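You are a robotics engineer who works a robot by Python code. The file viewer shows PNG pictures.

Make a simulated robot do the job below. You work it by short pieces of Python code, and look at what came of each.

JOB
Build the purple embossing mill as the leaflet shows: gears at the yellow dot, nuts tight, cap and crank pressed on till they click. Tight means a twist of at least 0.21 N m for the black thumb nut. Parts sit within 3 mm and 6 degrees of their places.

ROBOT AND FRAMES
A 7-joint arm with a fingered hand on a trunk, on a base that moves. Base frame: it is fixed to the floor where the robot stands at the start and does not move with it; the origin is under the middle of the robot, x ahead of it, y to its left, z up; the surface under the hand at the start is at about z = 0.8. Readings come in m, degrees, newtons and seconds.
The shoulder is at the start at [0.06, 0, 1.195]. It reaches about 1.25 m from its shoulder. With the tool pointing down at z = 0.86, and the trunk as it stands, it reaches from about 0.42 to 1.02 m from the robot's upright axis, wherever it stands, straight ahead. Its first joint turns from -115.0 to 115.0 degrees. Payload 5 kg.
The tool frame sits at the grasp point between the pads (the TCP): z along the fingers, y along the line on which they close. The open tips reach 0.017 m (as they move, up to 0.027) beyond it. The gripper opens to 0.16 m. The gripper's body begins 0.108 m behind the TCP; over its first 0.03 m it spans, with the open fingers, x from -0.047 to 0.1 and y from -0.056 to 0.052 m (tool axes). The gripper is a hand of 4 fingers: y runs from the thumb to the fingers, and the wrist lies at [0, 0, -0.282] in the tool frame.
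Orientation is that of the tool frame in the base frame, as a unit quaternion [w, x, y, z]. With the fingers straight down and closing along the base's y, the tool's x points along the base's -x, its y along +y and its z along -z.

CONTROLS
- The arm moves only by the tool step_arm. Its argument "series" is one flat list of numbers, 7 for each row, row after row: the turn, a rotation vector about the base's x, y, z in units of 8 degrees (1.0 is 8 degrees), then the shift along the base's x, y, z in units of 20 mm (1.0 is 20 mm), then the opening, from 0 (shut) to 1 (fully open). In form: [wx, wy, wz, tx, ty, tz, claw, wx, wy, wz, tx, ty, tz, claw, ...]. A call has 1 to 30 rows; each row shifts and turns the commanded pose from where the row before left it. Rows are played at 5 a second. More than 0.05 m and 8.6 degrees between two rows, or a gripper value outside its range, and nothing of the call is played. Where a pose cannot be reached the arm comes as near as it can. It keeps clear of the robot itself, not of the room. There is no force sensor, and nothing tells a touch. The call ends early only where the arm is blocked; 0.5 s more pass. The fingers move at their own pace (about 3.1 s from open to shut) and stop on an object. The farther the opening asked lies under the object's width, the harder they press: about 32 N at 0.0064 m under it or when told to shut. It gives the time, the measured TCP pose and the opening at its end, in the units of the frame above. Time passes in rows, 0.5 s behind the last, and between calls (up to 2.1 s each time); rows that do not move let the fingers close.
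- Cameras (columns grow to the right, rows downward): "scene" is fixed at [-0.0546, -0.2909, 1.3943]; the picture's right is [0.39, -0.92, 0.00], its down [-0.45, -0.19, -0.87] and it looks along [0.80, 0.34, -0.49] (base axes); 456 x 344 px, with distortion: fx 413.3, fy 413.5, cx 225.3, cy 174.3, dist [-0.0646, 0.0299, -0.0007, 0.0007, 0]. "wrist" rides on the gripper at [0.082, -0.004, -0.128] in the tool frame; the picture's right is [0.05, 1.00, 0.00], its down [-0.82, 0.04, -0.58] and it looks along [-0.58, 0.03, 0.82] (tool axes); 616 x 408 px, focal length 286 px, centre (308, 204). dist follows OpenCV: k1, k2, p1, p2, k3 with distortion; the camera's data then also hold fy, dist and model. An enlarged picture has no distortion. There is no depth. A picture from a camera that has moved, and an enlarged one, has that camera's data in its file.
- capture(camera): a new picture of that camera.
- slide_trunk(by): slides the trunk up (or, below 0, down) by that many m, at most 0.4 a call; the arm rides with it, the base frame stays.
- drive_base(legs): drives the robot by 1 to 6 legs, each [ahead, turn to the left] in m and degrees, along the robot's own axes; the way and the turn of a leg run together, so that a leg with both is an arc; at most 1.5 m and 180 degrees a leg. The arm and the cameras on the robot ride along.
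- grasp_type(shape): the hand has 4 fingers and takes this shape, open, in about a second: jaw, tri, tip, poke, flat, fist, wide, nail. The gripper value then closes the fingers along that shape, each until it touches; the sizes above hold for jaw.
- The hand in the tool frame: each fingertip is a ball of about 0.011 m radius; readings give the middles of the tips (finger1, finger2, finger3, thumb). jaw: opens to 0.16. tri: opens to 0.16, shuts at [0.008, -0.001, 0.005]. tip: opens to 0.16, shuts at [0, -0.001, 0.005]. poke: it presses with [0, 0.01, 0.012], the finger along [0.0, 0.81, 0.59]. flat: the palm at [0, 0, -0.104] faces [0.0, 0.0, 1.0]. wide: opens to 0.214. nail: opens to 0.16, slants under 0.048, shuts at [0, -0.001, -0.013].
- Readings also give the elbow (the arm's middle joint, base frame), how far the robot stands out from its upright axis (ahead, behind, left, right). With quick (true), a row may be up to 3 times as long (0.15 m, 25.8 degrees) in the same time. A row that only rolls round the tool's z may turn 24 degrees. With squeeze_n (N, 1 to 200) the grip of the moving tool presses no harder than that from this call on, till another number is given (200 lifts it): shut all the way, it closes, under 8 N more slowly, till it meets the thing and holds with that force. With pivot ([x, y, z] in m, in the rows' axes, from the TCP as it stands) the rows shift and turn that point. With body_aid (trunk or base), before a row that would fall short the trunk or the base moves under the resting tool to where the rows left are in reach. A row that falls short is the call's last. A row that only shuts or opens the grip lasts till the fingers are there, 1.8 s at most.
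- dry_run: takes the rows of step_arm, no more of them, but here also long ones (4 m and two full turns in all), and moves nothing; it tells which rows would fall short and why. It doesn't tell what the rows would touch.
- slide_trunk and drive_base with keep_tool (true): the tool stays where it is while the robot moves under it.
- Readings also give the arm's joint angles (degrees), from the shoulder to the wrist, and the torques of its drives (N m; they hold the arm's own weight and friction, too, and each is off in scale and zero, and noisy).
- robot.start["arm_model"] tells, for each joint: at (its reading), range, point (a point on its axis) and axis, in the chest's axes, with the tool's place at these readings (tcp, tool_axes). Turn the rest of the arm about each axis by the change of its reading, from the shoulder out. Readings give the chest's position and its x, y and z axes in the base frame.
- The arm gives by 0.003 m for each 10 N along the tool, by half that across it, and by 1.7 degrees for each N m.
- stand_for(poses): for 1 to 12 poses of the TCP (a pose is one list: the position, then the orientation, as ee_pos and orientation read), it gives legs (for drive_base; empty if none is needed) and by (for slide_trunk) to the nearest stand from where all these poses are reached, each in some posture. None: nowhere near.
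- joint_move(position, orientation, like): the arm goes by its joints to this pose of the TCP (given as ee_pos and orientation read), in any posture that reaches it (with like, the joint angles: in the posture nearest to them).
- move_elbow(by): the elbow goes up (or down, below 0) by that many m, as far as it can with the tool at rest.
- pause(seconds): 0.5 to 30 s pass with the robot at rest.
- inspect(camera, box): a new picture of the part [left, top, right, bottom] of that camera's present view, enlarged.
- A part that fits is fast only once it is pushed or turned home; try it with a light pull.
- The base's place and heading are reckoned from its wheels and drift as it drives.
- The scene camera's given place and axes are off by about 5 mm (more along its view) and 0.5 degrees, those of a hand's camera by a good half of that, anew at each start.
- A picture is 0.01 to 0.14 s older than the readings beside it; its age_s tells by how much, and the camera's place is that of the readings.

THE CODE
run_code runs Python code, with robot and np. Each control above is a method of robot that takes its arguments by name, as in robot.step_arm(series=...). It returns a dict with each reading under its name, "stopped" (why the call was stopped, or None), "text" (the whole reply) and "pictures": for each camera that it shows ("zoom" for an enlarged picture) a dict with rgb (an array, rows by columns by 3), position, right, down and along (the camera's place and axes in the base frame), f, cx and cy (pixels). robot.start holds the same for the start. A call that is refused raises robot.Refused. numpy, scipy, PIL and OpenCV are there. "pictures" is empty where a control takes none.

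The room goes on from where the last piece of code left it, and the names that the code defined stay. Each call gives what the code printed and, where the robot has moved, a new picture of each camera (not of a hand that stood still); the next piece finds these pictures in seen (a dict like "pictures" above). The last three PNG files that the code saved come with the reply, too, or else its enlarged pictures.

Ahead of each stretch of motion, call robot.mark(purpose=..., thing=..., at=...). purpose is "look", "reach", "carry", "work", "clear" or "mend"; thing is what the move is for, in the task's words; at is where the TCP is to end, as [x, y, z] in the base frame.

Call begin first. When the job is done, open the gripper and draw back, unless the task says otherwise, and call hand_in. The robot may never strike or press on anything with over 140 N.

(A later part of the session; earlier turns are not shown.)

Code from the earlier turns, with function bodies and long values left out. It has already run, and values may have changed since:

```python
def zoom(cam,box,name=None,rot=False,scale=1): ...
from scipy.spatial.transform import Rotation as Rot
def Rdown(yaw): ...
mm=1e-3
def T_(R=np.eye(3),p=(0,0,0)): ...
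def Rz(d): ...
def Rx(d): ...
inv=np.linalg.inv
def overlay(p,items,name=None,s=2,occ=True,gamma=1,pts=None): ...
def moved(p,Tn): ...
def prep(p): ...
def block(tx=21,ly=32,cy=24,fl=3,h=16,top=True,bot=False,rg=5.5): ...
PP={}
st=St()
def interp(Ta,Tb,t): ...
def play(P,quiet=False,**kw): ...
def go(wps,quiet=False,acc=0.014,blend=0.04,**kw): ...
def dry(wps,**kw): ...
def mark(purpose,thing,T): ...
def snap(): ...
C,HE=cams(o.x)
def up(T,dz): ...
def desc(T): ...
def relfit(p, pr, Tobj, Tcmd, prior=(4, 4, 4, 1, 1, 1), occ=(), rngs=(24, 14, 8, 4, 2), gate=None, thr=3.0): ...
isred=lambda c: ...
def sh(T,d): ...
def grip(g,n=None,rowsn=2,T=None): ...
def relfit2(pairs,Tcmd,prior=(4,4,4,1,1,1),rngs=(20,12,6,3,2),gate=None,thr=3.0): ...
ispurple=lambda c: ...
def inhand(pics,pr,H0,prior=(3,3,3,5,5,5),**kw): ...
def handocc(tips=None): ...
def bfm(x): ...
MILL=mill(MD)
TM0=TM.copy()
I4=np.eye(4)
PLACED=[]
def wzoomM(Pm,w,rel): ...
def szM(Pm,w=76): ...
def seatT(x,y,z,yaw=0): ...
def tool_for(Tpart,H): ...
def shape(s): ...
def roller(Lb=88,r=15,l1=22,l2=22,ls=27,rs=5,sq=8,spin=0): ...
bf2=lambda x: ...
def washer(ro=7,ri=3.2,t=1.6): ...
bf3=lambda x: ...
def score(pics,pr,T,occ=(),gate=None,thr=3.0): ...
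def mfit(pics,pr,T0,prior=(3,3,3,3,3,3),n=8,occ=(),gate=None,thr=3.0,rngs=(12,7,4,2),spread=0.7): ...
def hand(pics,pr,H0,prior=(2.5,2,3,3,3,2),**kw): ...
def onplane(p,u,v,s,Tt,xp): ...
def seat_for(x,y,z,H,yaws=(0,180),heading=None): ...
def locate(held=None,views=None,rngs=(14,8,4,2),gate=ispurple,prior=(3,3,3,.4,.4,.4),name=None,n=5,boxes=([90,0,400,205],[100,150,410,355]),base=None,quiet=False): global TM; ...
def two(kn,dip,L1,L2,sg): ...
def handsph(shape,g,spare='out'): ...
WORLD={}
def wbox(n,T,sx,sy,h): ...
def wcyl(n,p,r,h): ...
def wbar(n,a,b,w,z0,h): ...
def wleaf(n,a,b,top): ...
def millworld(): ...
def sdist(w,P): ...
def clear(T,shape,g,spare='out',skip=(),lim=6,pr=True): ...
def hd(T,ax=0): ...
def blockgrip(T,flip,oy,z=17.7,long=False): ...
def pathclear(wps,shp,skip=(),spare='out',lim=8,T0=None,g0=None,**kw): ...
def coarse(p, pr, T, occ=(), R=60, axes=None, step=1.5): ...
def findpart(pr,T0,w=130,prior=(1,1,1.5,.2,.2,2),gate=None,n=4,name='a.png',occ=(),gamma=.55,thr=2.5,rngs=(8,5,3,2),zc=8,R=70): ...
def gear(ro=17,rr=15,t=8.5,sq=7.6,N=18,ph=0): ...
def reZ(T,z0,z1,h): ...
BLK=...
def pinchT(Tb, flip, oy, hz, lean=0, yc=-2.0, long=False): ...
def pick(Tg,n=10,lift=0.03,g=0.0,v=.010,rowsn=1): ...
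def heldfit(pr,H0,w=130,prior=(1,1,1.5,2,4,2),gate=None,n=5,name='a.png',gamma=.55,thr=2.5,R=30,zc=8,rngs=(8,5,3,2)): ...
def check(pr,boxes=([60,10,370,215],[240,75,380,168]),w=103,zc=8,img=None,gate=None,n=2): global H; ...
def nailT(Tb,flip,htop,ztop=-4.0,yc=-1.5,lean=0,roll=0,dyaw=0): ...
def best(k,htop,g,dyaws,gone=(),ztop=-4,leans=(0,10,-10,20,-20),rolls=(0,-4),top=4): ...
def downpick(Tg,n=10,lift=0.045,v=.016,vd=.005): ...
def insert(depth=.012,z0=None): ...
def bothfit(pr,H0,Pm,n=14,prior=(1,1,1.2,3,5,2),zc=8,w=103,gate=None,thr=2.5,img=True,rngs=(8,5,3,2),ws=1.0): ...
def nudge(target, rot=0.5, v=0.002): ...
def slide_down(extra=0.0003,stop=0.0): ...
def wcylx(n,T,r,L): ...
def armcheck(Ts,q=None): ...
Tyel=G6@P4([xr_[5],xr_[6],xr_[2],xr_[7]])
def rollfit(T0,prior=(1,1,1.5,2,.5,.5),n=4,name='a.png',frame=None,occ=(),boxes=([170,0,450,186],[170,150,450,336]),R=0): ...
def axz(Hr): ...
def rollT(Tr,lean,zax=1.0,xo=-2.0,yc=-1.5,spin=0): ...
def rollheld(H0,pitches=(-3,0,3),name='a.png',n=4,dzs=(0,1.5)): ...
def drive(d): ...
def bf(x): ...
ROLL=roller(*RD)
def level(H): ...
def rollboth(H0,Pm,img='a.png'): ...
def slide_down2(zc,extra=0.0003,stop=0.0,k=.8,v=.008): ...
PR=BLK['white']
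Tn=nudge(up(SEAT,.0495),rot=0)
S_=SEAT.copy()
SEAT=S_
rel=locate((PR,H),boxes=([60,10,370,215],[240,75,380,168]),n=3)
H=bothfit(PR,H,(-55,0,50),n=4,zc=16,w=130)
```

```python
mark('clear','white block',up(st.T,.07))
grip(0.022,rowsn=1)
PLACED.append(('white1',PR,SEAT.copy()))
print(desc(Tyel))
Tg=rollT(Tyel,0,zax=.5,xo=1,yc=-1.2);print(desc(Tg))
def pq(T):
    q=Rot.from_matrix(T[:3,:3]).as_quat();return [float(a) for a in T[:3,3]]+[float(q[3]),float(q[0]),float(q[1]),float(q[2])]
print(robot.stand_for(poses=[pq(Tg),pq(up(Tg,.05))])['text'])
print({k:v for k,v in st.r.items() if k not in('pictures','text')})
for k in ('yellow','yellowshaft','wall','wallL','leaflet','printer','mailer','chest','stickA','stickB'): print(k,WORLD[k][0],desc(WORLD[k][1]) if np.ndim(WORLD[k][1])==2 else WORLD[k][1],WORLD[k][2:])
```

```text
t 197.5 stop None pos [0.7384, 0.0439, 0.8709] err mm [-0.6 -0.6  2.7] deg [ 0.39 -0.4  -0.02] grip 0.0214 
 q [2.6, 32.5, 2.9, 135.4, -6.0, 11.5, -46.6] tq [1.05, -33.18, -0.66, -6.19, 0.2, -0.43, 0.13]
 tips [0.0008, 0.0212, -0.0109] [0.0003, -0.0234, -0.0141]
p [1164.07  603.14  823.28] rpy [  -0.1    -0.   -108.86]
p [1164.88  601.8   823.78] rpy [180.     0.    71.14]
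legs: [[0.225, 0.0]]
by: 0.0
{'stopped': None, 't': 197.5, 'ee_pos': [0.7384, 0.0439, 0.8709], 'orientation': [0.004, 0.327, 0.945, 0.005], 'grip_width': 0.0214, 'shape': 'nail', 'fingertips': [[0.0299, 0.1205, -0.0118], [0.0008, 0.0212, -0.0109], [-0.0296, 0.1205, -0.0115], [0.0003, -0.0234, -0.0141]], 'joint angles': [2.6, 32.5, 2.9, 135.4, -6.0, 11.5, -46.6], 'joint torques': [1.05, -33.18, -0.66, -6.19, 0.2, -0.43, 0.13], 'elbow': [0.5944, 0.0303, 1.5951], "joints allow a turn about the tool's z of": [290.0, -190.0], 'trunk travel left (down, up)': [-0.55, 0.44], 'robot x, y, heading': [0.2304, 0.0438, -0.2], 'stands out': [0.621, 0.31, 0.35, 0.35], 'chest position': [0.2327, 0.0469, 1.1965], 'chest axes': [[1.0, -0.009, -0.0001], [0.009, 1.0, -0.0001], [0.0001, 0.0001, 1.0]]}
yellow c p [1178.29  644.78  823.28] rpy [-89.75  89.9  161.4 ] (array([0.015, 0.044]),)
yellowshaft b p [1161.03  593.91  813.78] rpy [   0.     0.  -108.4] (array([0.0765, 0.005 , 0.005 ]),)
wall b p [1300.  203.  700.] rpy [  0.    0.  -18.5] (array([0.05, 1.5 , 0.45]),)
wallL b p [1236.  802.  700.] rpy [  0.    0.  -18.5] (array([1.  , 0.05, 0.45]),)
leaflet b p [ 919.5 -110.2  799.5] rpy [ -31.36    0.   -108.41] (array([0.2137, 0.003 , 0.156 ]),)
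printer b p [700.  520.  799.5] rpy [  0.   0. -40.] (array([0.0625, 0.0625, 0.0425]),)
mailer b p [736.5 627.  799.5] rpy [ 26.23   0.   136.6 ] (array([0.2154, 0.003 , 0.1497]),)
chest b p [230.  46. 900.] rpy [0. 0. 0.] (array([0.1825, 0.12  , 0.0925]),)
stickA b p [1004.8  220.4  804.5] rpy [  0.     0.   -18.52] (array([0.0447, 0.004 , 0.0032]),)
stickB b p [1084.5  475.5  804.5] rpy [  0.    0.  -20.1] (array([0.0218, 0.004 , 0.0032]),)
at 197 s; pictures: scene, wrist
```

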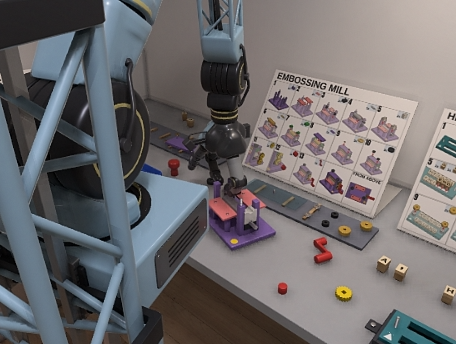

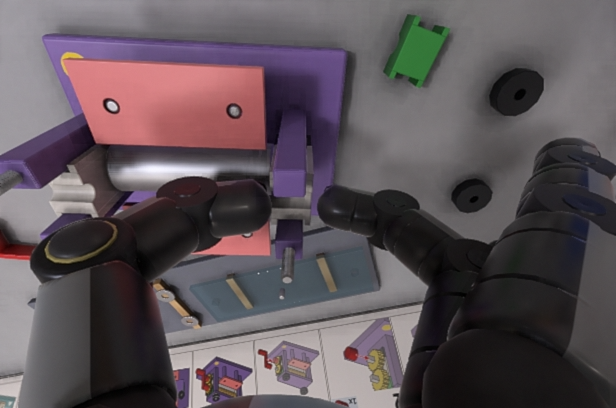

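```python
T1=up(st.T,.066)
for d in (.10,.115,.13):
    Th=sh(up(Tg,.035),[-d,0,0]);T2=T_(Rdown(0),[.93,.40,.95])
    wps=[(T1,.024,.035),(T2,.027,.046),(up(Th,.03),.027,.046),(Th,.027,.02),(sh(Tg,[-d,0,0]),.027,.01)]
    print(d);r=dry(wps)
pathclear(wps[:-1],'nail',spare='out',blend=.04)
clear(Tg,'nail',27,'both',skip=('yellow','yellowshaft'),lim=15)
for T,r in st.log:
    if T[0,3]>1.05 and T[1,3]>.55: print(r['t'],desc(T),r['joint angles'],r['chest position'],r['grip_width'])
```

```text
0.1
23 rows: every row is in reach
fingertips at the last pose, as now bent (base frame): [[1.188, 0.59, 0.838], [1.084, 0.594, 0.836], [1.169, 0.534, 0.838], [1.042, 0.609, 0.839]]
0.115
22 rows: every row is in reach
fingertips at the last pose, as now bent (base frame): [[1.173, 0.591, 0.838], [1.068, 0.595, 0.836], [1.153, 0.534, 0.838], [1.026, 0.609, 0.839]]
0.13
22 rows: every row is in reach
fingertips at the last pose, as now bent (base frame): [[1.158, 0.591, 0.838], [1.054, 0.594, 0.836], [1.139, 0.534, 0.838], [1.011, 0.609, 0.839]]
path clearance [(-24.7, ('mailer', 'palm')), (-15.6, ('mailer', 'thumb')), (-12.9, ('mailer', 'camera')), (5.0, ('col-11', 'thumb')), (6.7, ('col-1-1', 'thumb'))]
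   [(10.8, 'table', 'spare')]
133.4 p [1106.08  620.19  854.68] rpy [180.  -25.   71.5] [-32.0, 71.6, -2.6, 49.5, 27.5, 42.8, 31.9] [0.2333, 0.0468, 1.1959] 0.0278
134.8 p [1106.71  624.67  824.29] rpy [180.   -25.    71.11] [-32.3, 74.3, -2.6, 47.7, 27.5, 41.6, 32.5] [0.233, 0.0467, 1.196] 0.0274
135.5 p [1107.47  624.41  821.29] rpy [180.   -25.    71.11] [-32.4, 74.2, -2.7, 47.8, 27.4, 41.1, 32.4] [0.2317, 0.0468, 1.1948] 0.0265
137.2 p [1107.15  623.92  823.96] rpy [173.38 -24.85  74.04] [-34.3, 71.8, -4.1, 53.6, 26.4, 33.8, 31.5] [0.2332, 0.0469, 1.1952] 0.0282
139.1 p [1107.15  623.92  838.96] rpy [173.38 -24.85  74.04] [-34.4, 70.7, -4.2, 54.1, 26.2, 34.4, 31.8] [0.2335, 0.0471, 1.1952] 0.0179
140.0 p [1107.15  623.92  826.96] rpy [173.38 -24.85  74.04] [-34.2, 71.6, -4.0, 53.8, 26.3, 33.8, 31.5] [0.2333, 0.0472, 1.1952] 0.0178
141.6 p [1107.15  623.92  826.96] rpy [173.38 -24.85  74.04] [-34.3, 71.5, -4.0, 53.8, 26.3, 33.9, 31.6] [0.2331, 0.047, 1.1952] 0.0276
142.9 p [1107.15  623.92  871.96] rpy [173.38 -24.85  74.04] [-34.5, 68.1, -4.6, 54.9, 25.6, 36.2, 32.7] [0.2333, 0.0471, 1.1952] 0.0276
148.2 p [1107.61  621.39  836.92] rpy [176.    -0.    71.59] [-47.6, 72.5, -18.6, 48.8, 16.4, 58.7, 51.7] [0.3337, 0.047, 1.1952] 0.0277
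149.3 p [1107.87  622.12  821.37] rpy [176.     0.    71.46] [-47.5, 73.8, -18.4, 48.1, 16.4, 58.0, 51.9] [0.3337, 0.0469, 1.1952] 0.0281
151.2 p [1107.87  622.12  839.37] rpy [176.     0.    71.46] [-47.6, 72.4, -18.4, 48.5, 16.2, 58.9, 51.9] [0.334, 0.0471, 1.1952] 0.0195
at 197 s; pictures: scene, wrist
```

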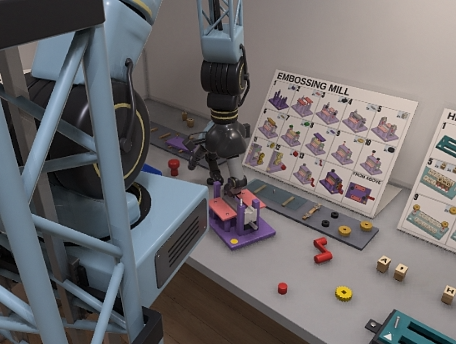

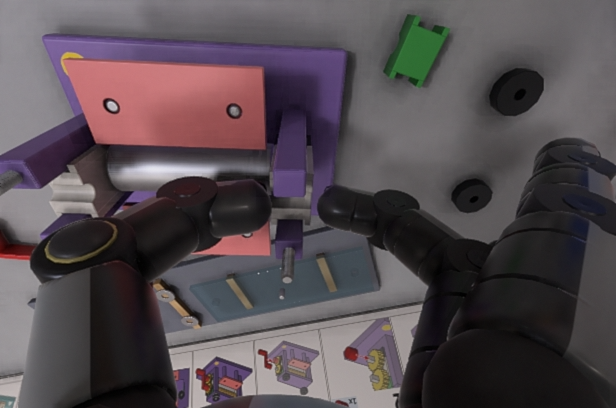

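```python
D=.11
Tm=T_(Rdown(15),[.83,.26,.95]);w1=[(T1,.023,.03),(Tm,.027,.046)]
pathclear(w1,'nail',blend=.02)
Tm2=sh(Tm,[D,0,0]);pathclear([(Tm2,.027,.03)],'nail',T0=Tm,g0=.027,lim=20)
Th=up(Tg,.016);w2=[(up(Tg,.07),.027,.046),(Th,.027,.015)]
pathclear(w2,'nail',T0=Tm2,g0=.027,lim=20,skip=('yellow','yellowshaft'))
mark('reach','yellow roller',Tg)
go(w1,blend=.02);drive(D);go(w2)
snap();Ty2=rollfit(Tyel,R=40);print(desc(Ty2))
```

```text
path clearance [(4.9, ('col-11', 'thumb')), (6.7, ('col-1-1', 'thumb'))]
path clearance []
path clearance []
t 199.9 stop None pos [0.83, 0.2589, 0.9521] err mm [ 0.  -1.1  2.1] deg [-0.17 -0.59  0.27] grip 0.0267 
 q [-28.0, 31.2, -7.0, 116.8, 6.0, 32.0, 1.2] tq [1.21, -38.42, -3.0, -10.07, 0.17, -0.66, 0.12]
None 201.2 [0.346, 0.0504, -0.9] [0.3451, 0.046, 1.1949] 0.0267
t 201.2 stop None pos [0.9422, 0.2574, 0.9539] err mm [ 2.2 -2.6  3.9] deg [-0.19 -0.43  0.27] grip 0.0267 
 q [-27.9, 31.1, -6.9, 116.9, 6.1, 32.0, 1.0] tq [1.53, -37.16, -2.88, -10.55, -0.02, -0.5, 0.27]
t 204.6 stop None pos [1.1702, 0.6, 0.8419] err mm [ 5.3 -1.8  2.1] deg [-0.51 -0.08  0.3 ] grip 0.0267 
 q [-40.2, 79.7, -13.5, 31.3, 13.6, 70.1, 51.0] tq [1.31, -61.84, -3.54, -16.24, -0.1, -0.59, 0.13]
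 score 0.63 p [1162.53  604.5   820.24] rpy [   4.42    0.38 -108.94]
p [1162.53  604.5   820.24] rpy [   4.42    0.38 -108.94]
at 205 s; pictures: scene, wrist, a.png
```

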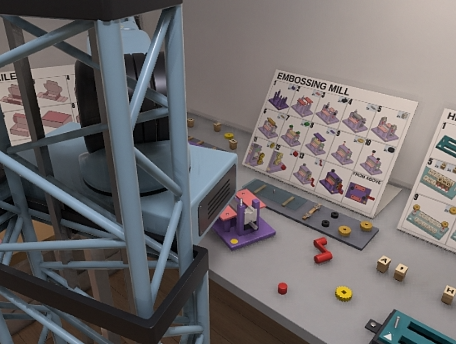

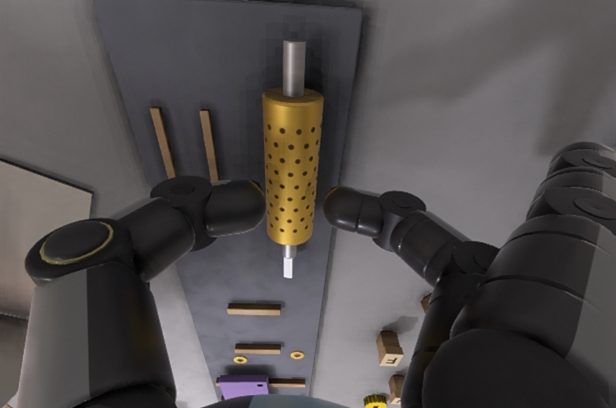

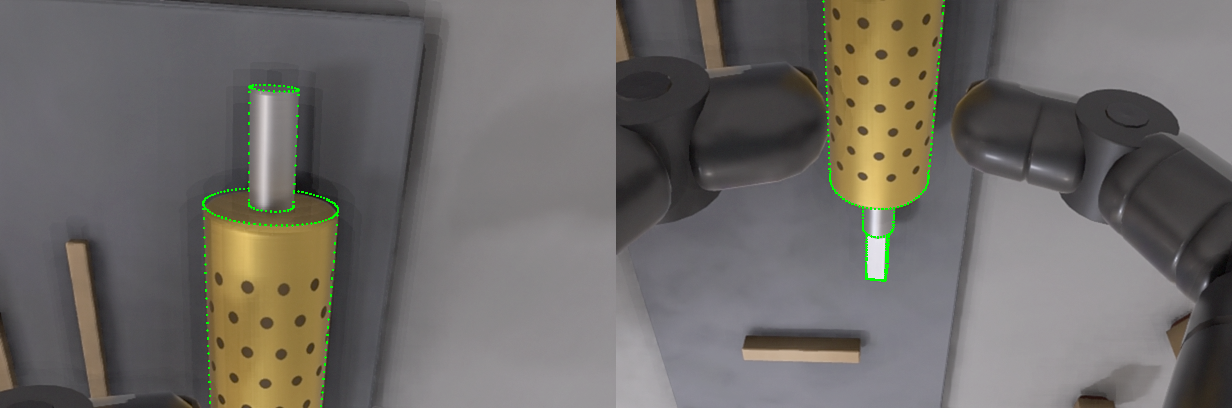

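```python
Tr=T_(Rz(hd(Ty2)),[Ty2[0,3],Ty2[1,3],.8205]);Tg=rollT(Tr,0,zax=.5,xo=1,yc=-1.2);print(desc(Tg))
clear(Tg,'nail',20,'both',skip=('yellow','yellowshaft'),lim=15)
dry([(Tg,.027,.005)])
downpick(Tg,20,lift=.035,v=.012)
H=rollheld(inv(Tg)@Tr@T_(Rx(4.4)))
```

```text
p [1163.34  603.17  821.  ] rpy [180.     0.    71.06]
   [(8.0, 'table', 'spare')]
4 rows: every row is in reach
fingertips at the last pose, as now bent (base frame): [[1.294, 0.59, 0.838], [1.19, 0.594, 0.835], [1.275, 0.533, 0.839], [1.143, 0.61, 0.837]]
t 208.6 stop None pos [1.1686, 0.6016, 0.8555] err mm [ 5.3 -1.6 -0.5] deg [-0.51 -0.08  0.39] grip 0.0189 
 q [-40.4, 78.2, -13.4, 32.6, 13.3, 70.4, 51.0] tq [1.36, -66.35, -3.81, -18.58, -0.02, -0.47, 0.12]
 tips [[0.0301, 0.0973, 0.0044], [-0.0001, 0.0207, -0.0114], [-0.0297, 0.0946, 0.0043], [0.0001, -0.023, -0.0139]]
 score 0.45 p [ 0.15 -0.59  1.51] rpy [ 177.51   -1.19 -179.78]
(array([ 0.  , -0.59,  1.52]), np.float64(0.15), -1.19, -0.22)
at 209 s; pictures: scene, wrist, a.png
```

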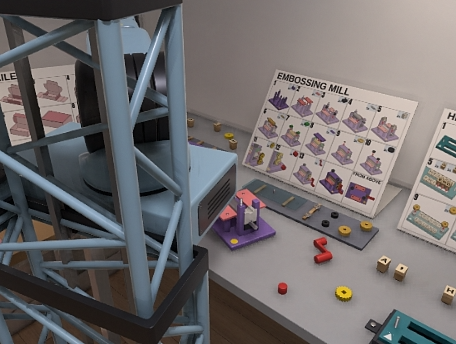

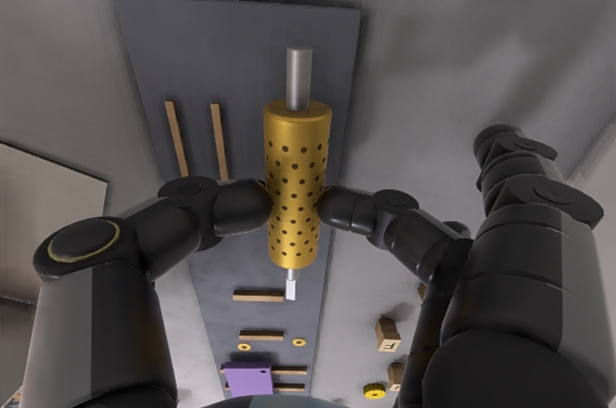

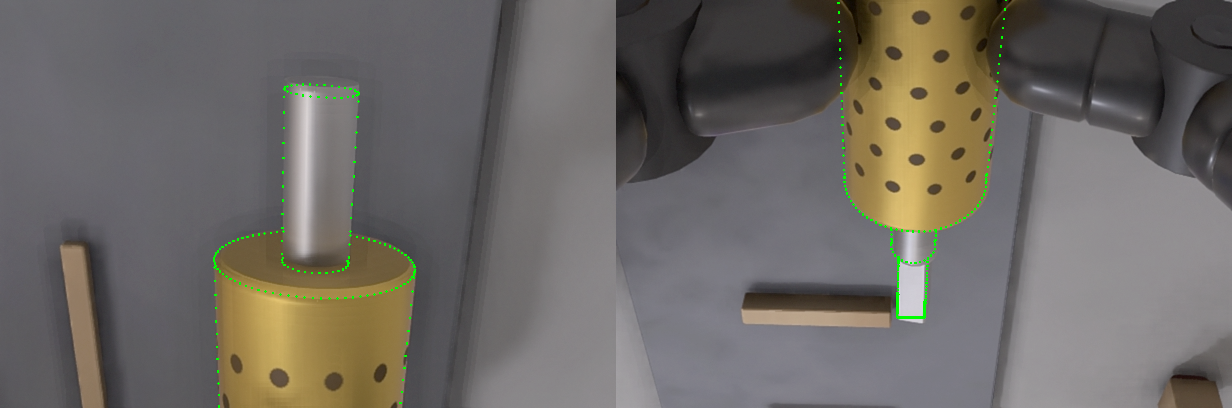

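```python
H0=H.copy()
H=rollheld(H0@T_(Rx(-4)),pitches=(-1.5,0,1.5,3),dzs=(-3,-1.5,0),n=6)
WORLD.pop('yellow');WORLD.pop('yellowshaft')
```

```text
score 0.45 p [ 0.23 -0.55  2.55] rpy [ 176.65    0.6  -179.85]
(array([ 0.  , -0.55,  2.54]), np.float64(0.23), 0.6, -0.15)
at 209 s; pictures: a.png
```

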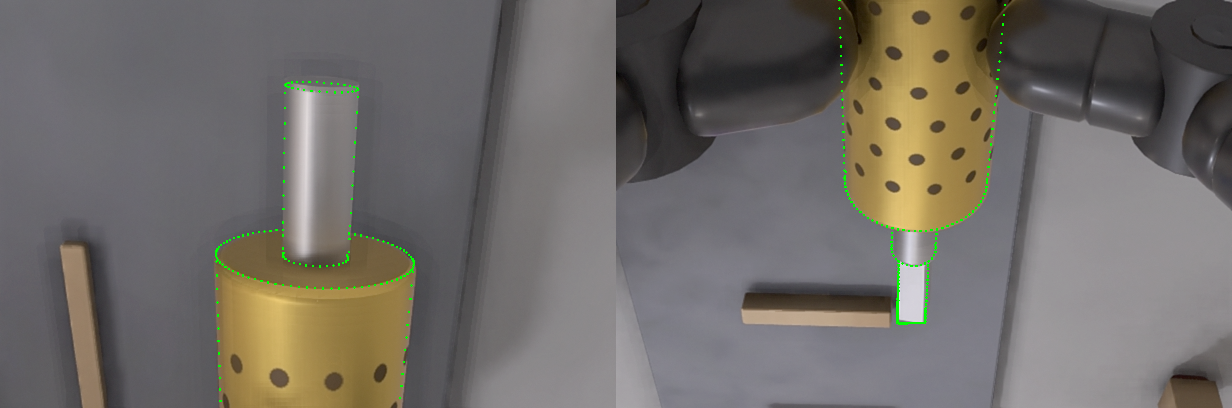

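```python
TM=sh(TM0,[0,0,.0006]);SEAT=seatT(0,0,61.9,0)
Hl=level(H0);Tseat=tool_for(SEAT,Hl);print(desc(Tseat),hd(Tseat,1))
Tov=T_(Rdown(hd(Tseat,1)),[Tseat[0,3],Tseat[1,3],.946]);Tf=sh(Tov,[D,0,0])
T1=T_(Rdown(-21),[1.10,.52,.93])
wps=[(T1,0,.022),(Tf,0,.032)]
pathclear(wps,'nail',spare='both',g0=.019,lim=20);dry(wps)
mark('carry','yellow roller',Tseat)
go(wps,acc=.008);drive(-D)
H=rollheld(H0,pitches=(-3,0,3),dzs=(0,1.5))
```

```text
p [702.72  -1.   874.19] rpy [-180.      1.19   52.66] -37.34345550941211
path clearance []
26 rows: every row is in reach
fingertips at the last pose, as now bent (base frame): [[0.912, -0.037, 0.945], [0.834, -0.015, 0.96], [0.875, -0.084, 0.946], [0.798, 0.012, 0.962]]
t 214.7 stop None pos [0.8168, -0.0028, 0.9496] err mm [ 4.1 -1.8  3.6] deg [-0.46  0.16  0.42] grip 0.0188 
 q [-11.0, 21.3, -18.7, 139.5, 17.4, 21.1, 13.6] tq [0.79, -29.22, -3.7, -9.54, 0.13, -0.39, 0.15]
None 216.4 [0.2354, 0.0505, -0.6] [0.2345, 0.0483, 1.1956] 0.0183
t 216.4 stop None pos [0.7052, -0.0009, 0.9478] err mm [2.5 0.1 1.8] deg [-0.46 -0.1   0.32] grip 0.0183 
 q [-11.0, 21.3, -18.6, 139.6, 17.5, 20.7, 13.5] tq [0.46, -29.24, -4.34, -9.44, 0.05, -0.4, 0.29]
 score 0.53 p [ 0.42 -0.44  2.56] rpy [176.53   0.41 179.98]
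(array([ 0.  , -0.44,  2.56]), np.float64(0.42), 0.41, 0.02)
at 216 s; pictures: scene, wrist, a.png
```

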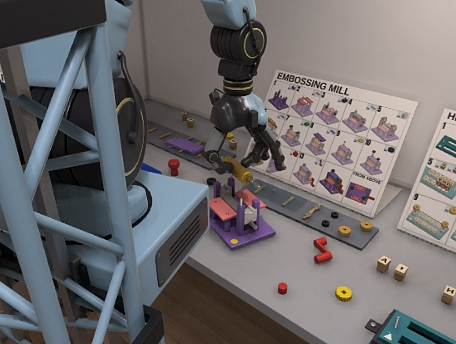

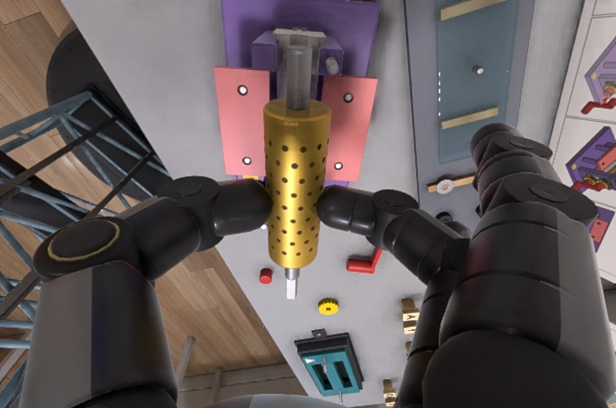

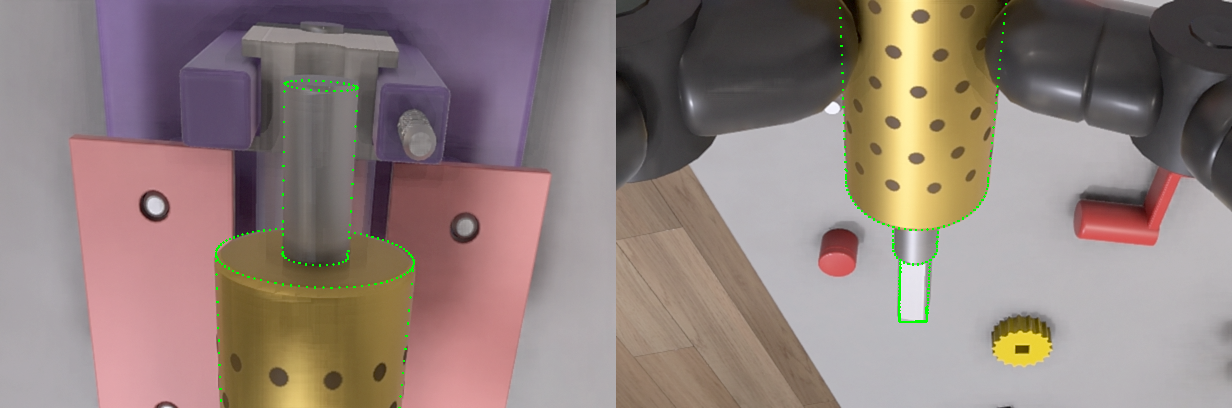

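```python
BX=([190,0,420,152],[200,100,400,232])
rel=locate((ROLL,H),boxes=BX,name='b.png',n=6);print('TM',desc(TM))
Pm=(rel@H)[:3,3]*1000
H=rollboth(H,Pm);print('PART',desc(rel@H),axz(H))
```

```text
locate score 0.43 dev [0.76 1.89 0.13] [-0.39 -0.2  -0.18] sd [0.12 0.13 0.33]
TM p [699.92   0.92 810.93] rpy [  -0.39    0.19 -127.75]
 score 0.40 p [ -1.12   2.09 135.3 ] rpy [-2.28  0.3   0.42]
PART p [ -1.12   2.09 135.3 ] rpy [-2.28  0.3   0.42] (array([ 0.  , -0.38, -0.21]), np.float64(0.46), -0.5, 0.02)
at 216 s; pictures: b.png, a.png
```

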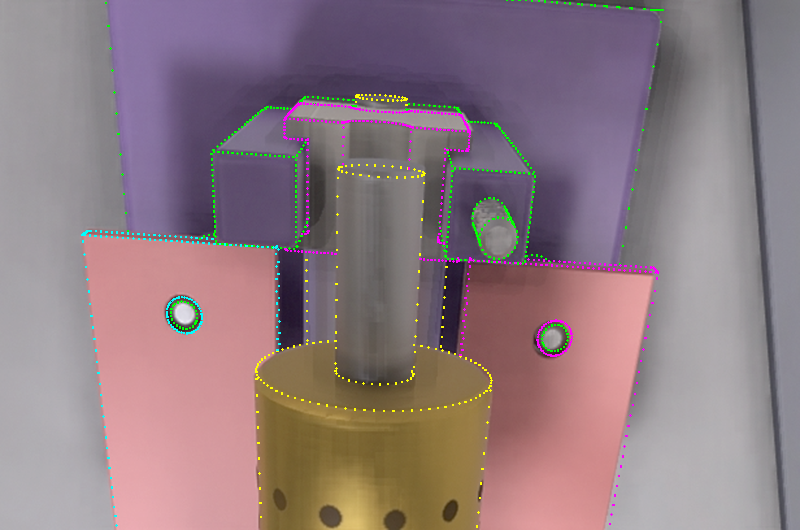

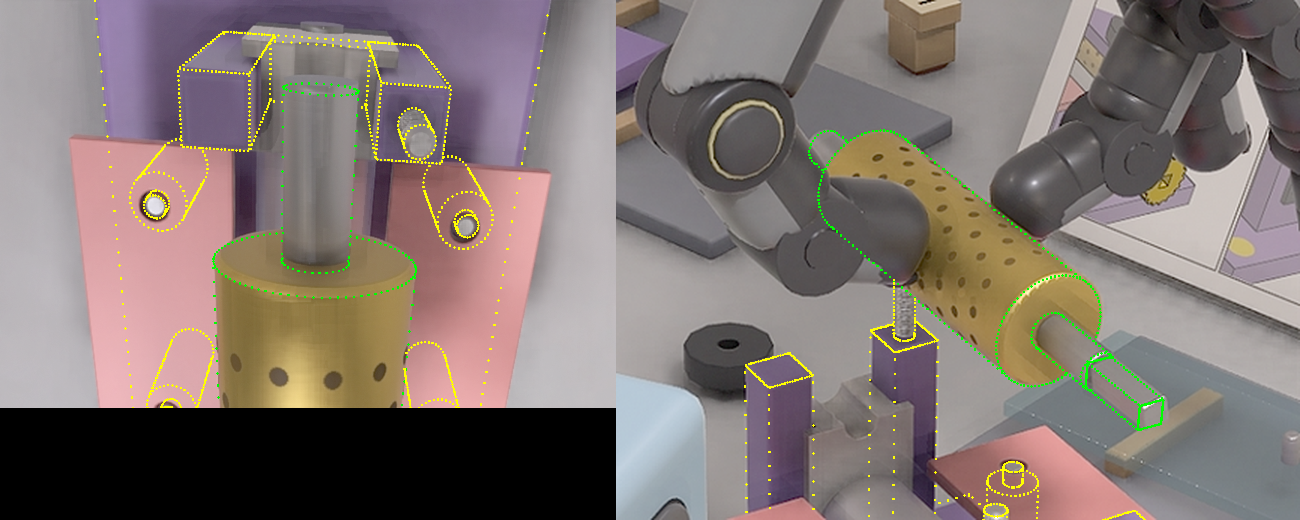

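```python
SEAT=seatT(0,0,61.9,0)@T_(Rx(-2.3))
Ts=nudge(SEAT,rot=.5);clear(Ts,'nail',19,'both',lim=12);clear(Ts,'nail',30,'both',lim=12)
Tn=nudge(up(SEAT,.019),rot=.5)
go([(up(Tn,.025),0,.012),(Tn,0,.008)])
rel=locate((ROLL,H),boxes=BX,name='b.png',n=4)
H=rollboth(H,(rel@H)[:3,3]*1000);print('PART',desc(rel@H),axz(H))
```

```text
[]
   []
t 218.0 stop None pos [0.7047, -0.0004, 0.8938] err mm [ 4.5 -0.2  2.2] deg [-0.35 -0.2   0.53] grip 0.0183 
 q [-4.6, 28.4, -11.5, 140.0, 22.4, 12.9, 9.0] tq [2.27, -33.81, -3.13, -7.0, 0.1, -0.38, -0.04]
 locate score 0.35 dev [0.92 0.92 0.68] [-0.04  0.14 -0.47] sd [0.05 0.08 0.2 ]
 score 0.50 p [-0.63  0.98 79.38] rpy [3.9  0.19 0.81]
PART p [-0.63  0.98 79.38] rpy [3.9  0.19 0.81] (array([ 0.  , -0.33,  0.64]), np.float64(0.18), -0.4, 0.15)
at 218 s; pictures: scene, wrist, b.png, a.png
```

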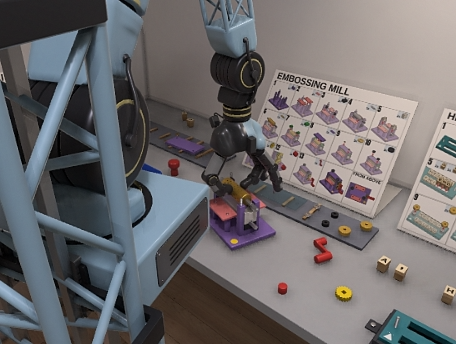

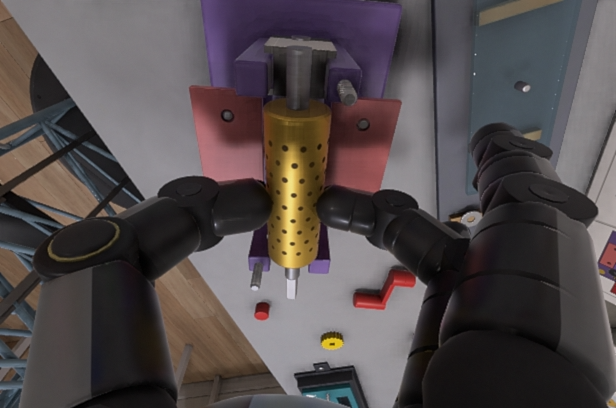

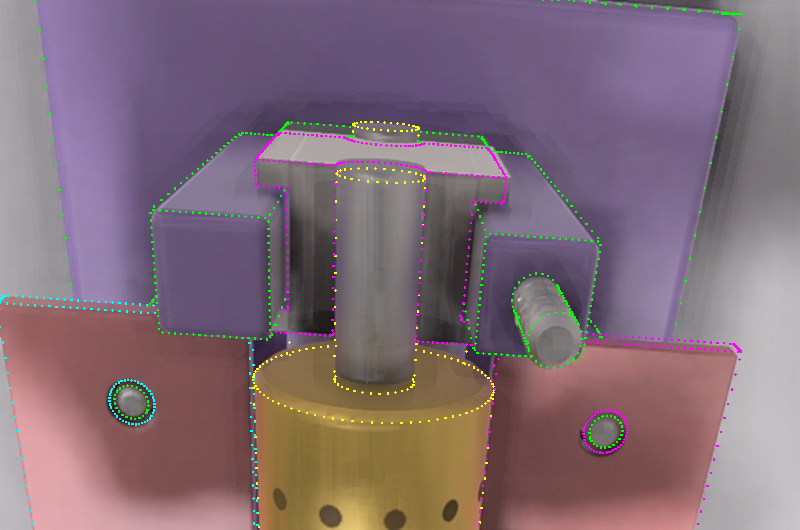

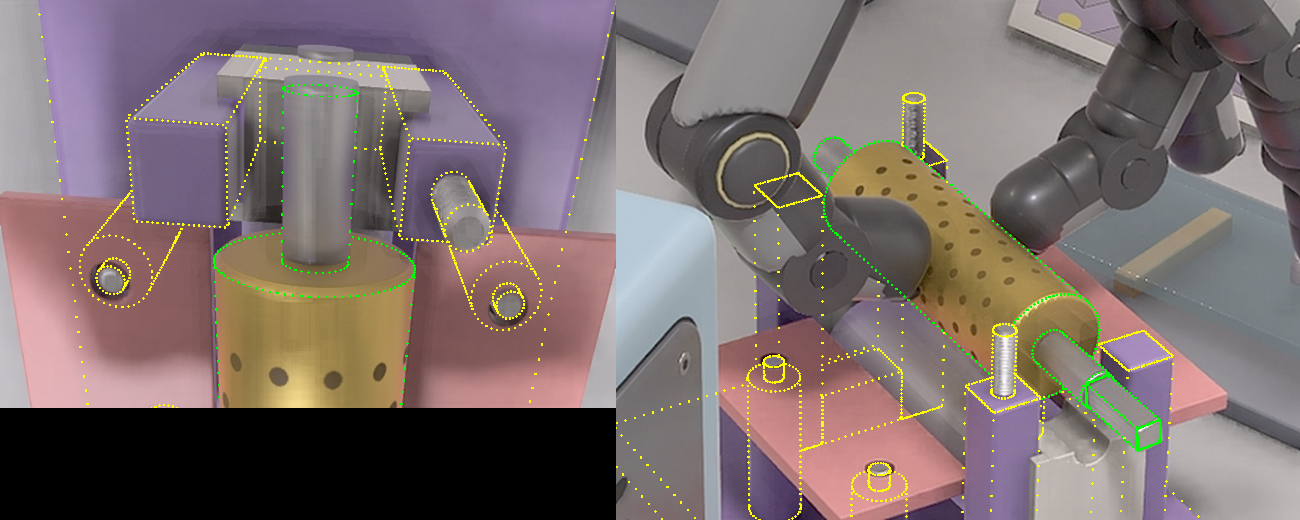

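```python
cur=rel@H
SEAT=seatT(0.2,0,61.9,0)@T_(Rx(3.9))
Tn=nudge(up(SEAT,.0160),rot=.7);Te=up(Tn,-.0155)
go([(Tn,0,.002),(up(Te,.004),0,.005),(Te,0,.003)],blend=.0007)
rel=locate((ROLL,H),boxes=BX,name='b.png',n=4)
H=rollboth(H,(rel@H)[:3,3]*1000);print('PART',desc(rel@H),axz(H))
```

```text
t 219.6 stop None pos [0.703, 0.0011, 0.8778] err mm [4.1 1.4 3.2] deg [-0.34 -0.34  0.84] grip 0.0177 
 q [-2.9, 30.4, -9.5, 140.0, 23.4, 10.6, 8.5] tq [1.63, -32.41, -2.06, -6.08, 0.13, -0.47, 0.12]
 locate score 0.36 dev [ 0.79 -0.49 -2.53] [-0.04 -0.03 -0.15] sd [0.05 0.06 0.19]
 score 0.60 p [-0.31  0.28 63.4 ] rpy [4.7  0.23 0.41]
PART p [-0.31  0.28 63.4 ] rpy [4.7  0.23 0.41] (array([0.  , 0.34, 2.16]), np.float64(-0.09), -0.61, 0.16)
at 220 s; pictures: scene, wrist, b.png, a.png
```

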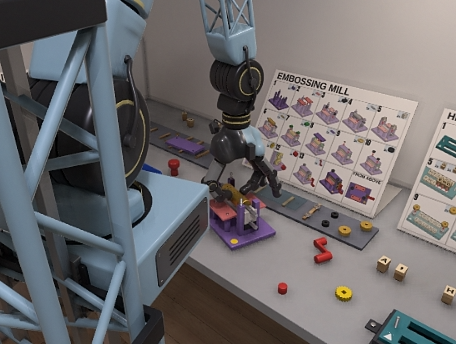

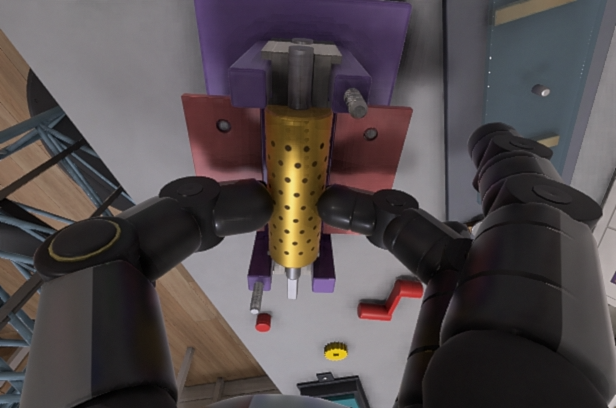

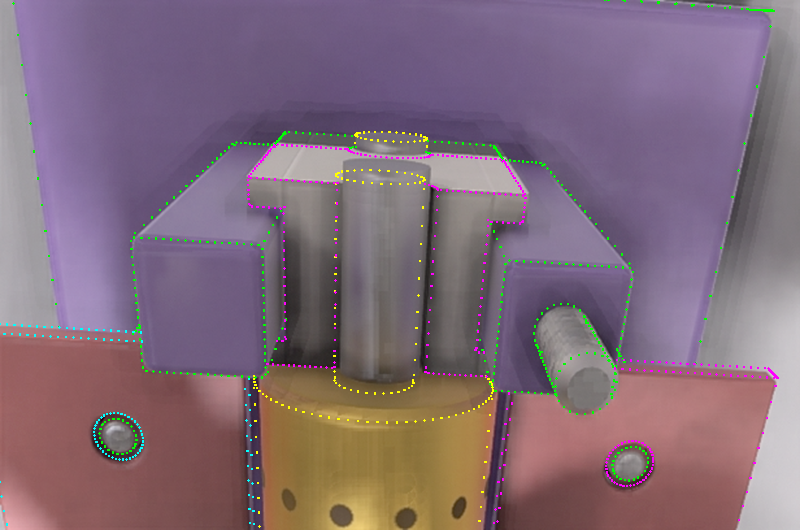

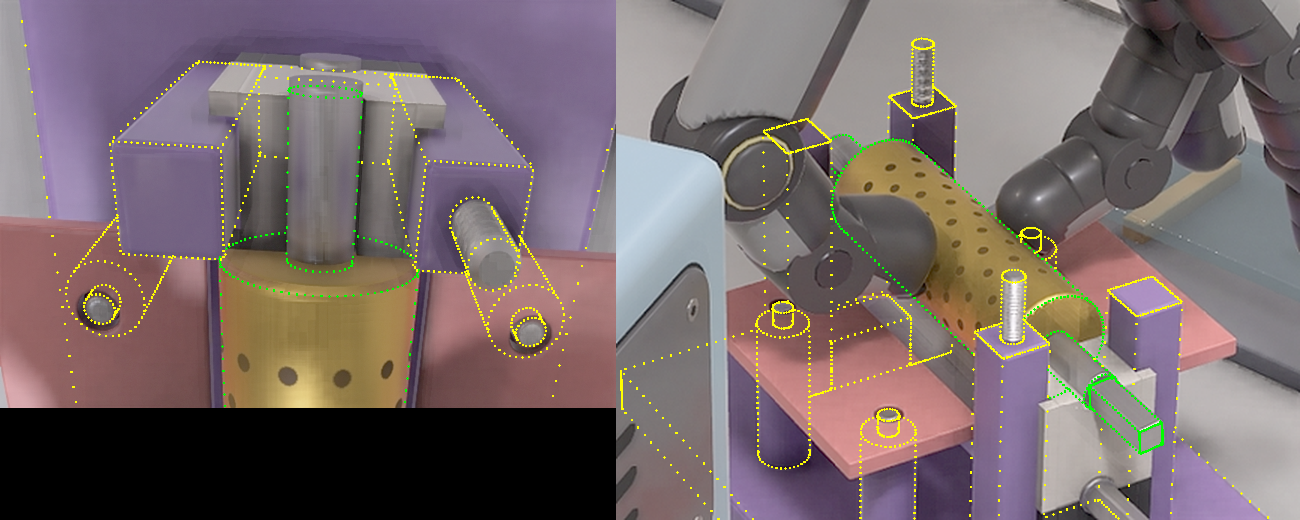

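```python
P=[(up(st.T,-.001),0),(up(st.T,-.001),0)]
Te=up(st.T,-.001)
play([(Te,0)],quiet=True)
mark('clear','yellow roller',up(st.T,.07))
grip(0.028,rowsn=1)
rel=locate(None,boxes=BX,n=3)
Tye=mfit([szM((0,0,62)),szM((70,0,55))]+[moved(prep(zoom('wrist',b)),rel@HE) for b in ([190,20,400,159],[190,190,400,329])],ROLL,seatT(0,0,62.4,0)@T_(Rx(4)),(1,.7,1,4,.5,.5),n=5,occ=[(handocc(),rel),(MILL,I4)]+[(p,T) for n_,p,T in PLACED],thr=2.5,rngs=(8,5,3,2))
L=szM((60,0,55));overlay(L,[(ROLL,Tye),(MILL,I4)]+[(p,T) for n_,p,T in PLACED],'a.png',s=2.2,gamma=.6)
PLACED.append(('yellow',ROLL,Tye.copy()))
print(WORLD['greyin'],WORLD['greyinshaft'])
best('green1',15.85,20,(0,),ztop=-3);best('green2',15.85,20,(0,),ztop=-3)
best('green1',15.85,20,(0,),ztop=-3,gone=('green2',));best('green2',15.85,20,(0,),ztop=-3,gone=('green1',))
```

```text
t 222.3 stop None pos [0.7007, 0.0001, 0.8755] err mm [1.8 0.4 1.9] deg [-0.34 -0.34  0.69] grip 0.0282 
 q [-2.8, 30.6, -9.2, 140.1, 23.6, 10.3, 8.5] tq [0.7, -31.65, -2.45, -4.63, 0.19, -0.49, 0.2]
 tips [0.0002, 0.0246, -0.0111] [-0.0006, -0.027, -0.0137]
 locate score 0.38 dev [ 0.34 -0.99  0.31] [ 0.01 -0.05  0.05] sd [0.04 0.06 0.18]
 score 0.62 p [-0.09  0.17 63.18] rpy [7.44 0.03 0.39]
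('c', array([[-0.    ,  0.7927, -0.6097,  0.7289],
       [-0.    , -0.6097, -0.7927,  0.0341],
       [-1.    ,  0.    ,  0.    ,  0.8411],
       [ 0.    ,  0.    ,  0.    ,  1.    ]]), array([0.015 , 0.0437])) ('c', array([[-0.    ,  0.7927, -0.6097,  0.7428],
       [-0.    , -0.6097, -0.7927,  0.0521],
       [-1.    ,  0.    ,  0.    ,  0.8411],
       [ 0.    ,  0.    ,  0.    ,  1.    ]]), array([0.005 , 0.0772]))
green1 (38, 0, -10, 0, [(8.0, 'base', 'thumb'), (9.5, 'table', 'spare')])
green1 (-143, 0, 20, -4, [(-0.9, 'red-1', 'spare'), (11.1, 'table', 'thumb')])
green2 (66, 0, 0, 0, [])
green2 (-114, 0, 10, 0, [(6.9, 'red-1', 'spare'), (8.8, 'base', 'spare')])
green1 (38, 0, -10, 0, [(8.0, 'base', 'thumb'), (9.5, 'table', 'spare')])
green1 (-143, 0, 20, -4, [(-0.9, 'red-1', 'spare'), (11.1, 'table', 'thumb')])
green2 (66, 0, 0, 0, [])
green2 (-114, 0, 10, 0, [(6.9, 'red-1', 'spare'), (8.8, 'base', 'spare')])
at 222 s; pictures: scene, wrist, a.png
```

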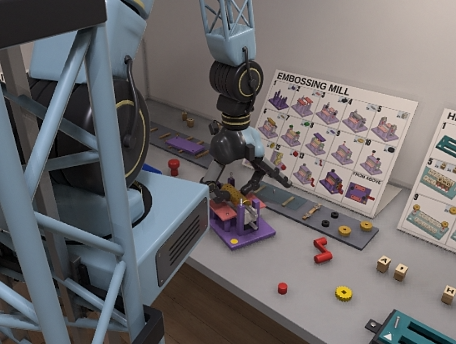

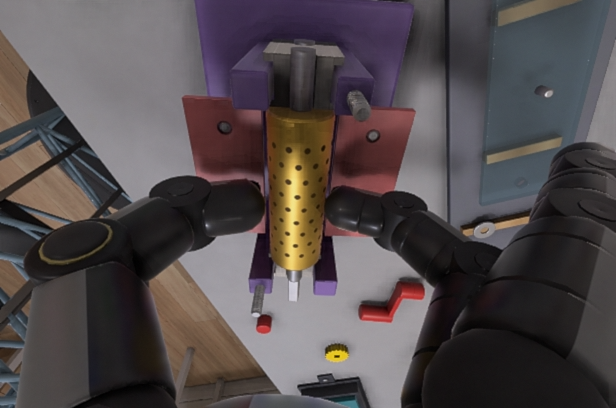

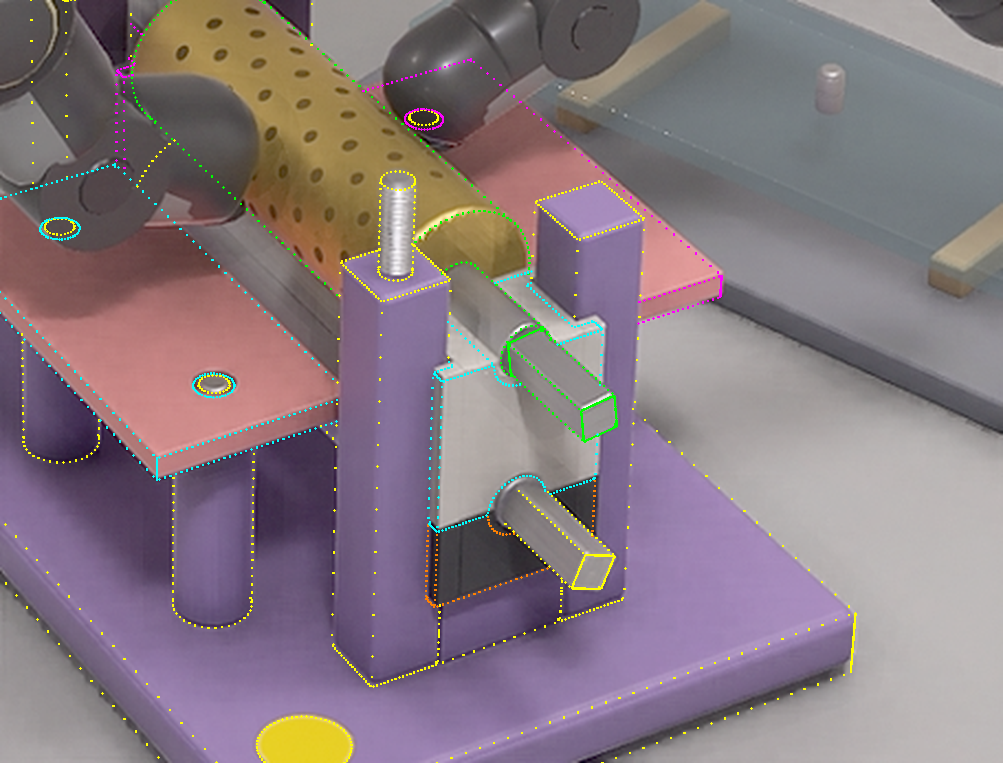

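```python
dZ=TM0[:3,2]*(63.2-30.95)*mm
WORLD['yelin']=(WORLD['greyin'][0],sh(WORLD['greyin'][1],dZ),WORLD['greyin'][2]);WORLD['yelinshaft']=(WORLD['greyinshaft'][0],sh(WORLD['greyinshaft'][1],dZ),WORLD['greyinshaft'][2])
PLACED[:]=[(n,(block(20.9,31.9,23.9,3,31.8,True,True,5.8) if n.startswith('white') else p),T) for n,p,T in PLACED]
print(desc(PP['green2c']),desc(PP['green1']))
for k,fl in (('green2',0),('green2',1),('green1',1)):
  for lean in (0,10,-10):
    for roll in (0,-4):
        Tb=PP[k].copy();Tb[2,3]=.798;T=nailT(Tb,fl,15.85,-3,lean=lean,roll=roll)
        print(k,round(hd(T,1)),lean,roll,clear(T,'nail',20,'out',skip=(k,),lim=10,pr=False),clear(T,'nail',11,'both',skip=(k,),lim=6,pr=False))
```

```text
p [666.04 156.29 799.28] rpy [   0.01    0.29 -113.96] p [731.94 134.15 796.98] rpy [   0.05   -0.01 -142.07]
green2 -114 0 0 [(2.7, 'red-1', 'spare'), (4.2, 'base', 'spare')] [(-2.1, 'table', 'spare'), (0.0, 'base', 'spare'), (2.7, 'red-1', 'spare')]
green2 -114 0 -4 [(1.5, 'red-1', 'spare')] [(1.5, 'red-1', 'spare'), (2.5, 'base', 'spare'), (4.5, 'table', 'spare')]
green2 -114 10 0 [(6.6, 'red-1', 'spare'), (9.7, 'base', 'spare')] [(-7.2, 'table', 'spare'), (1.5, 'base', 'spare')]
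green2 -115 10 -4 [(6.5, 'red-1', 'spare')] [(-0.7, 'table', 'spare'), (4.5, 'base', 'spare')]
green2 -114 -10 0 [(-2.8, 'red-1', 'spare'), (-1.1, 'base', 'spare'), (9.7, 'post-1-1', 'spare')] [(-7.2, 'table', 'spare'), (-2.8, 'red-1', 'spare'), (-1.1, 'base', 'spare')]
green2 -113 -10 -4 [(-3.6, 'red-1', 'spare'), (6.3, 'base', 'spare'), (9.5, 'post-1-1', 'spare')] [(-3.6, 'red-1', 'spare'), (-0.7, 'table', 'spare'), (0.4, 'base', 'spare')]
green2 66 0 0 [] [(-2.1, 'table', 'spare')]
green2 66 0 -4 [] [(4.5, 'table', 'spare')]
green2 66 10 0 [] [(-7.2, 'table', 'spare')]
green2 65 10 -4 [] [(-0.7, 'table', 'spare')]
green2 66 -10 0 [] [(-7.2, 'table', 'spare')]
green2 67 -10 -4 [] [(-0.7, 'table', 'spare')]
green1 38 0 0 [(7.8, 'base', 'thumb')] [(-2.2, 'table', 'spare')]
green1 38 0 -4 [(5.5, 'base', 'thumb'), (9.7, 'red-1', 'thumb')] [(4.5, 'table', 'spare')]
green1 38 10 0 [(5.7, 'red-1', 'thumb'), (6.6, 'base', 'thumb')] [(-7.2, 'table', 'spare'), (5.9, 'nut2', 'spare')]
green1 37 10 -4 [(2.4, 'red-1', 'thumb'), (4.4, 'base', 'thumb')] [(-0.7, 'table', 'spare'), (3.7, 'red-1', 'thumb'), (5.6, 'base', 'thumb')]
green1 38 -10 0 [(8.8, 'base', 'thumb')] [(-7.2, 'table', 'spare')]
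green1 39 -10 -4 [(6.5, 'base', 'thumb')] [(-0.7, 'table', 'spare')]
at 222 s; pictures: none, as the robot has not moved
```

```python
HG=15.85;dF=np.array([-.002,.001,0])
Tb=sh(PP['green2'],dF);Tb[2,3]=.798;Tg=nailT(Tb,1,HG,-3,roll=-3)
T1=up(st.T,.058);T2=up(Tg,.115);Th=up(Tg,.013);Tm=interp(T1,T2,.5);Tm[2,3]=.94
wps=[(T1,.028,.03),(Tm,.024,.046),(up(Tg,.085),.02,.046),(Th,.02,.025)]
pathclear(wps,'nail',blend=.025,lim=10,skip=('yelin',));dry(wps)
mark('reach','green block',Tg)
go(wps,blend=.025,acc=.018)
PR=BLK['green'];Tb2=findpart(PR,Tb,zc=8,R=70,prior=(1,1,2,.2,.2,2))
```

```text
path clearance []
19 rows: every row is in reach
fingertips at the last pose, as now bent (base frame): [[0.689, 0.284, 0.848], [0.677, 0.181, 0.839], [0.745, 0.261, 0.85], [0.656, 0.133, 0.838]]
t 226.6 stop None pos [0.6683, 0.1593, 0.8264] err mm [3.6 0.5 2.5] deg [ 0.18 -0.46  0.28] grip 0.0206 
 q [-12.4, 37.0, 3.2, 143.2, -13.7, -2.6, -38.4] tq [2.34, -32.62, -1.24, -2.35, 0.14, -0.67, 0.28]
 score 0.68 p [664.8  156.63 796.65] rpy [   0.18   -0.11 -113.91]
at 227 s; pictures: scene, wrist, a.png
```

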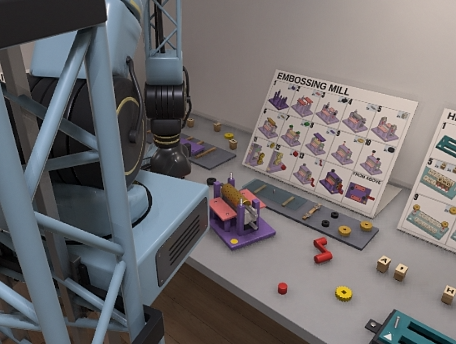

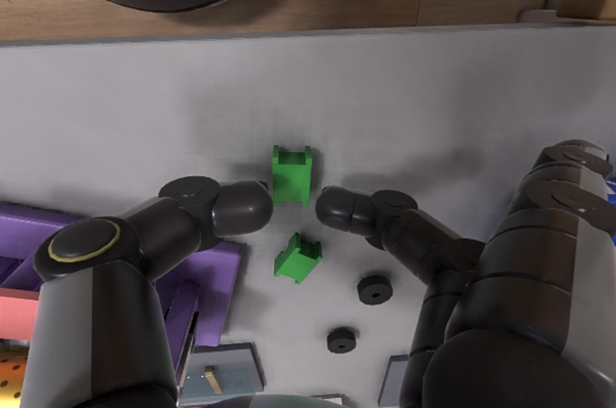

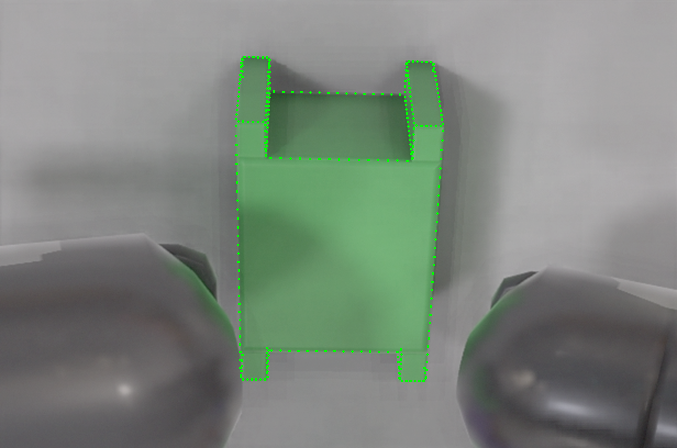

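```python
Tb=T_(Rz(hd(Tb2)),Tb2[:3,3]);Tg=nailT(Tb,1,HG,-2.4,roll=-3);print(desc(Tg))
downpick(Tg,10,lift=0.055)
H=heldfit(PR,inv(Tg)@Tb,zc=8,prior=(1,1,1.5,3,4,2))
WORLD.pop('green2');print(desc(H))
```

```text
p [665.46 158.12 810.18] rpy [177.     0.   156.09]
t 229.7 stop None pos [0.6684, 0.1597, 0.8678] err mm [2.9 1.6 2.6] deg [ 0.16 -0.58  0.23] grip 0.0121 
 q [-9.6, 30.7, 6.2, 144.1, -14.0, 3.0, -38.1] tq [1.21, -29.36, -0.55, -4.02, 0.11, -0.31, 0.23]
 tips [[0.0305, 0.1073, -0.0013], [0.0003, 0.0166, -0.0113], [-0.0301, 0.0949, 0.0051], [0.0002, -0.0199, -0.0144]]
 score 0.72 p [-0.87 -1.6  13.29] rpy [-179.11    1.24  -89.81]
p [-0.87 -1.6  13.29] rpy [-179.11    1.24  -89.81]
at 230 s; pictures: scene, wrist, a.png
```

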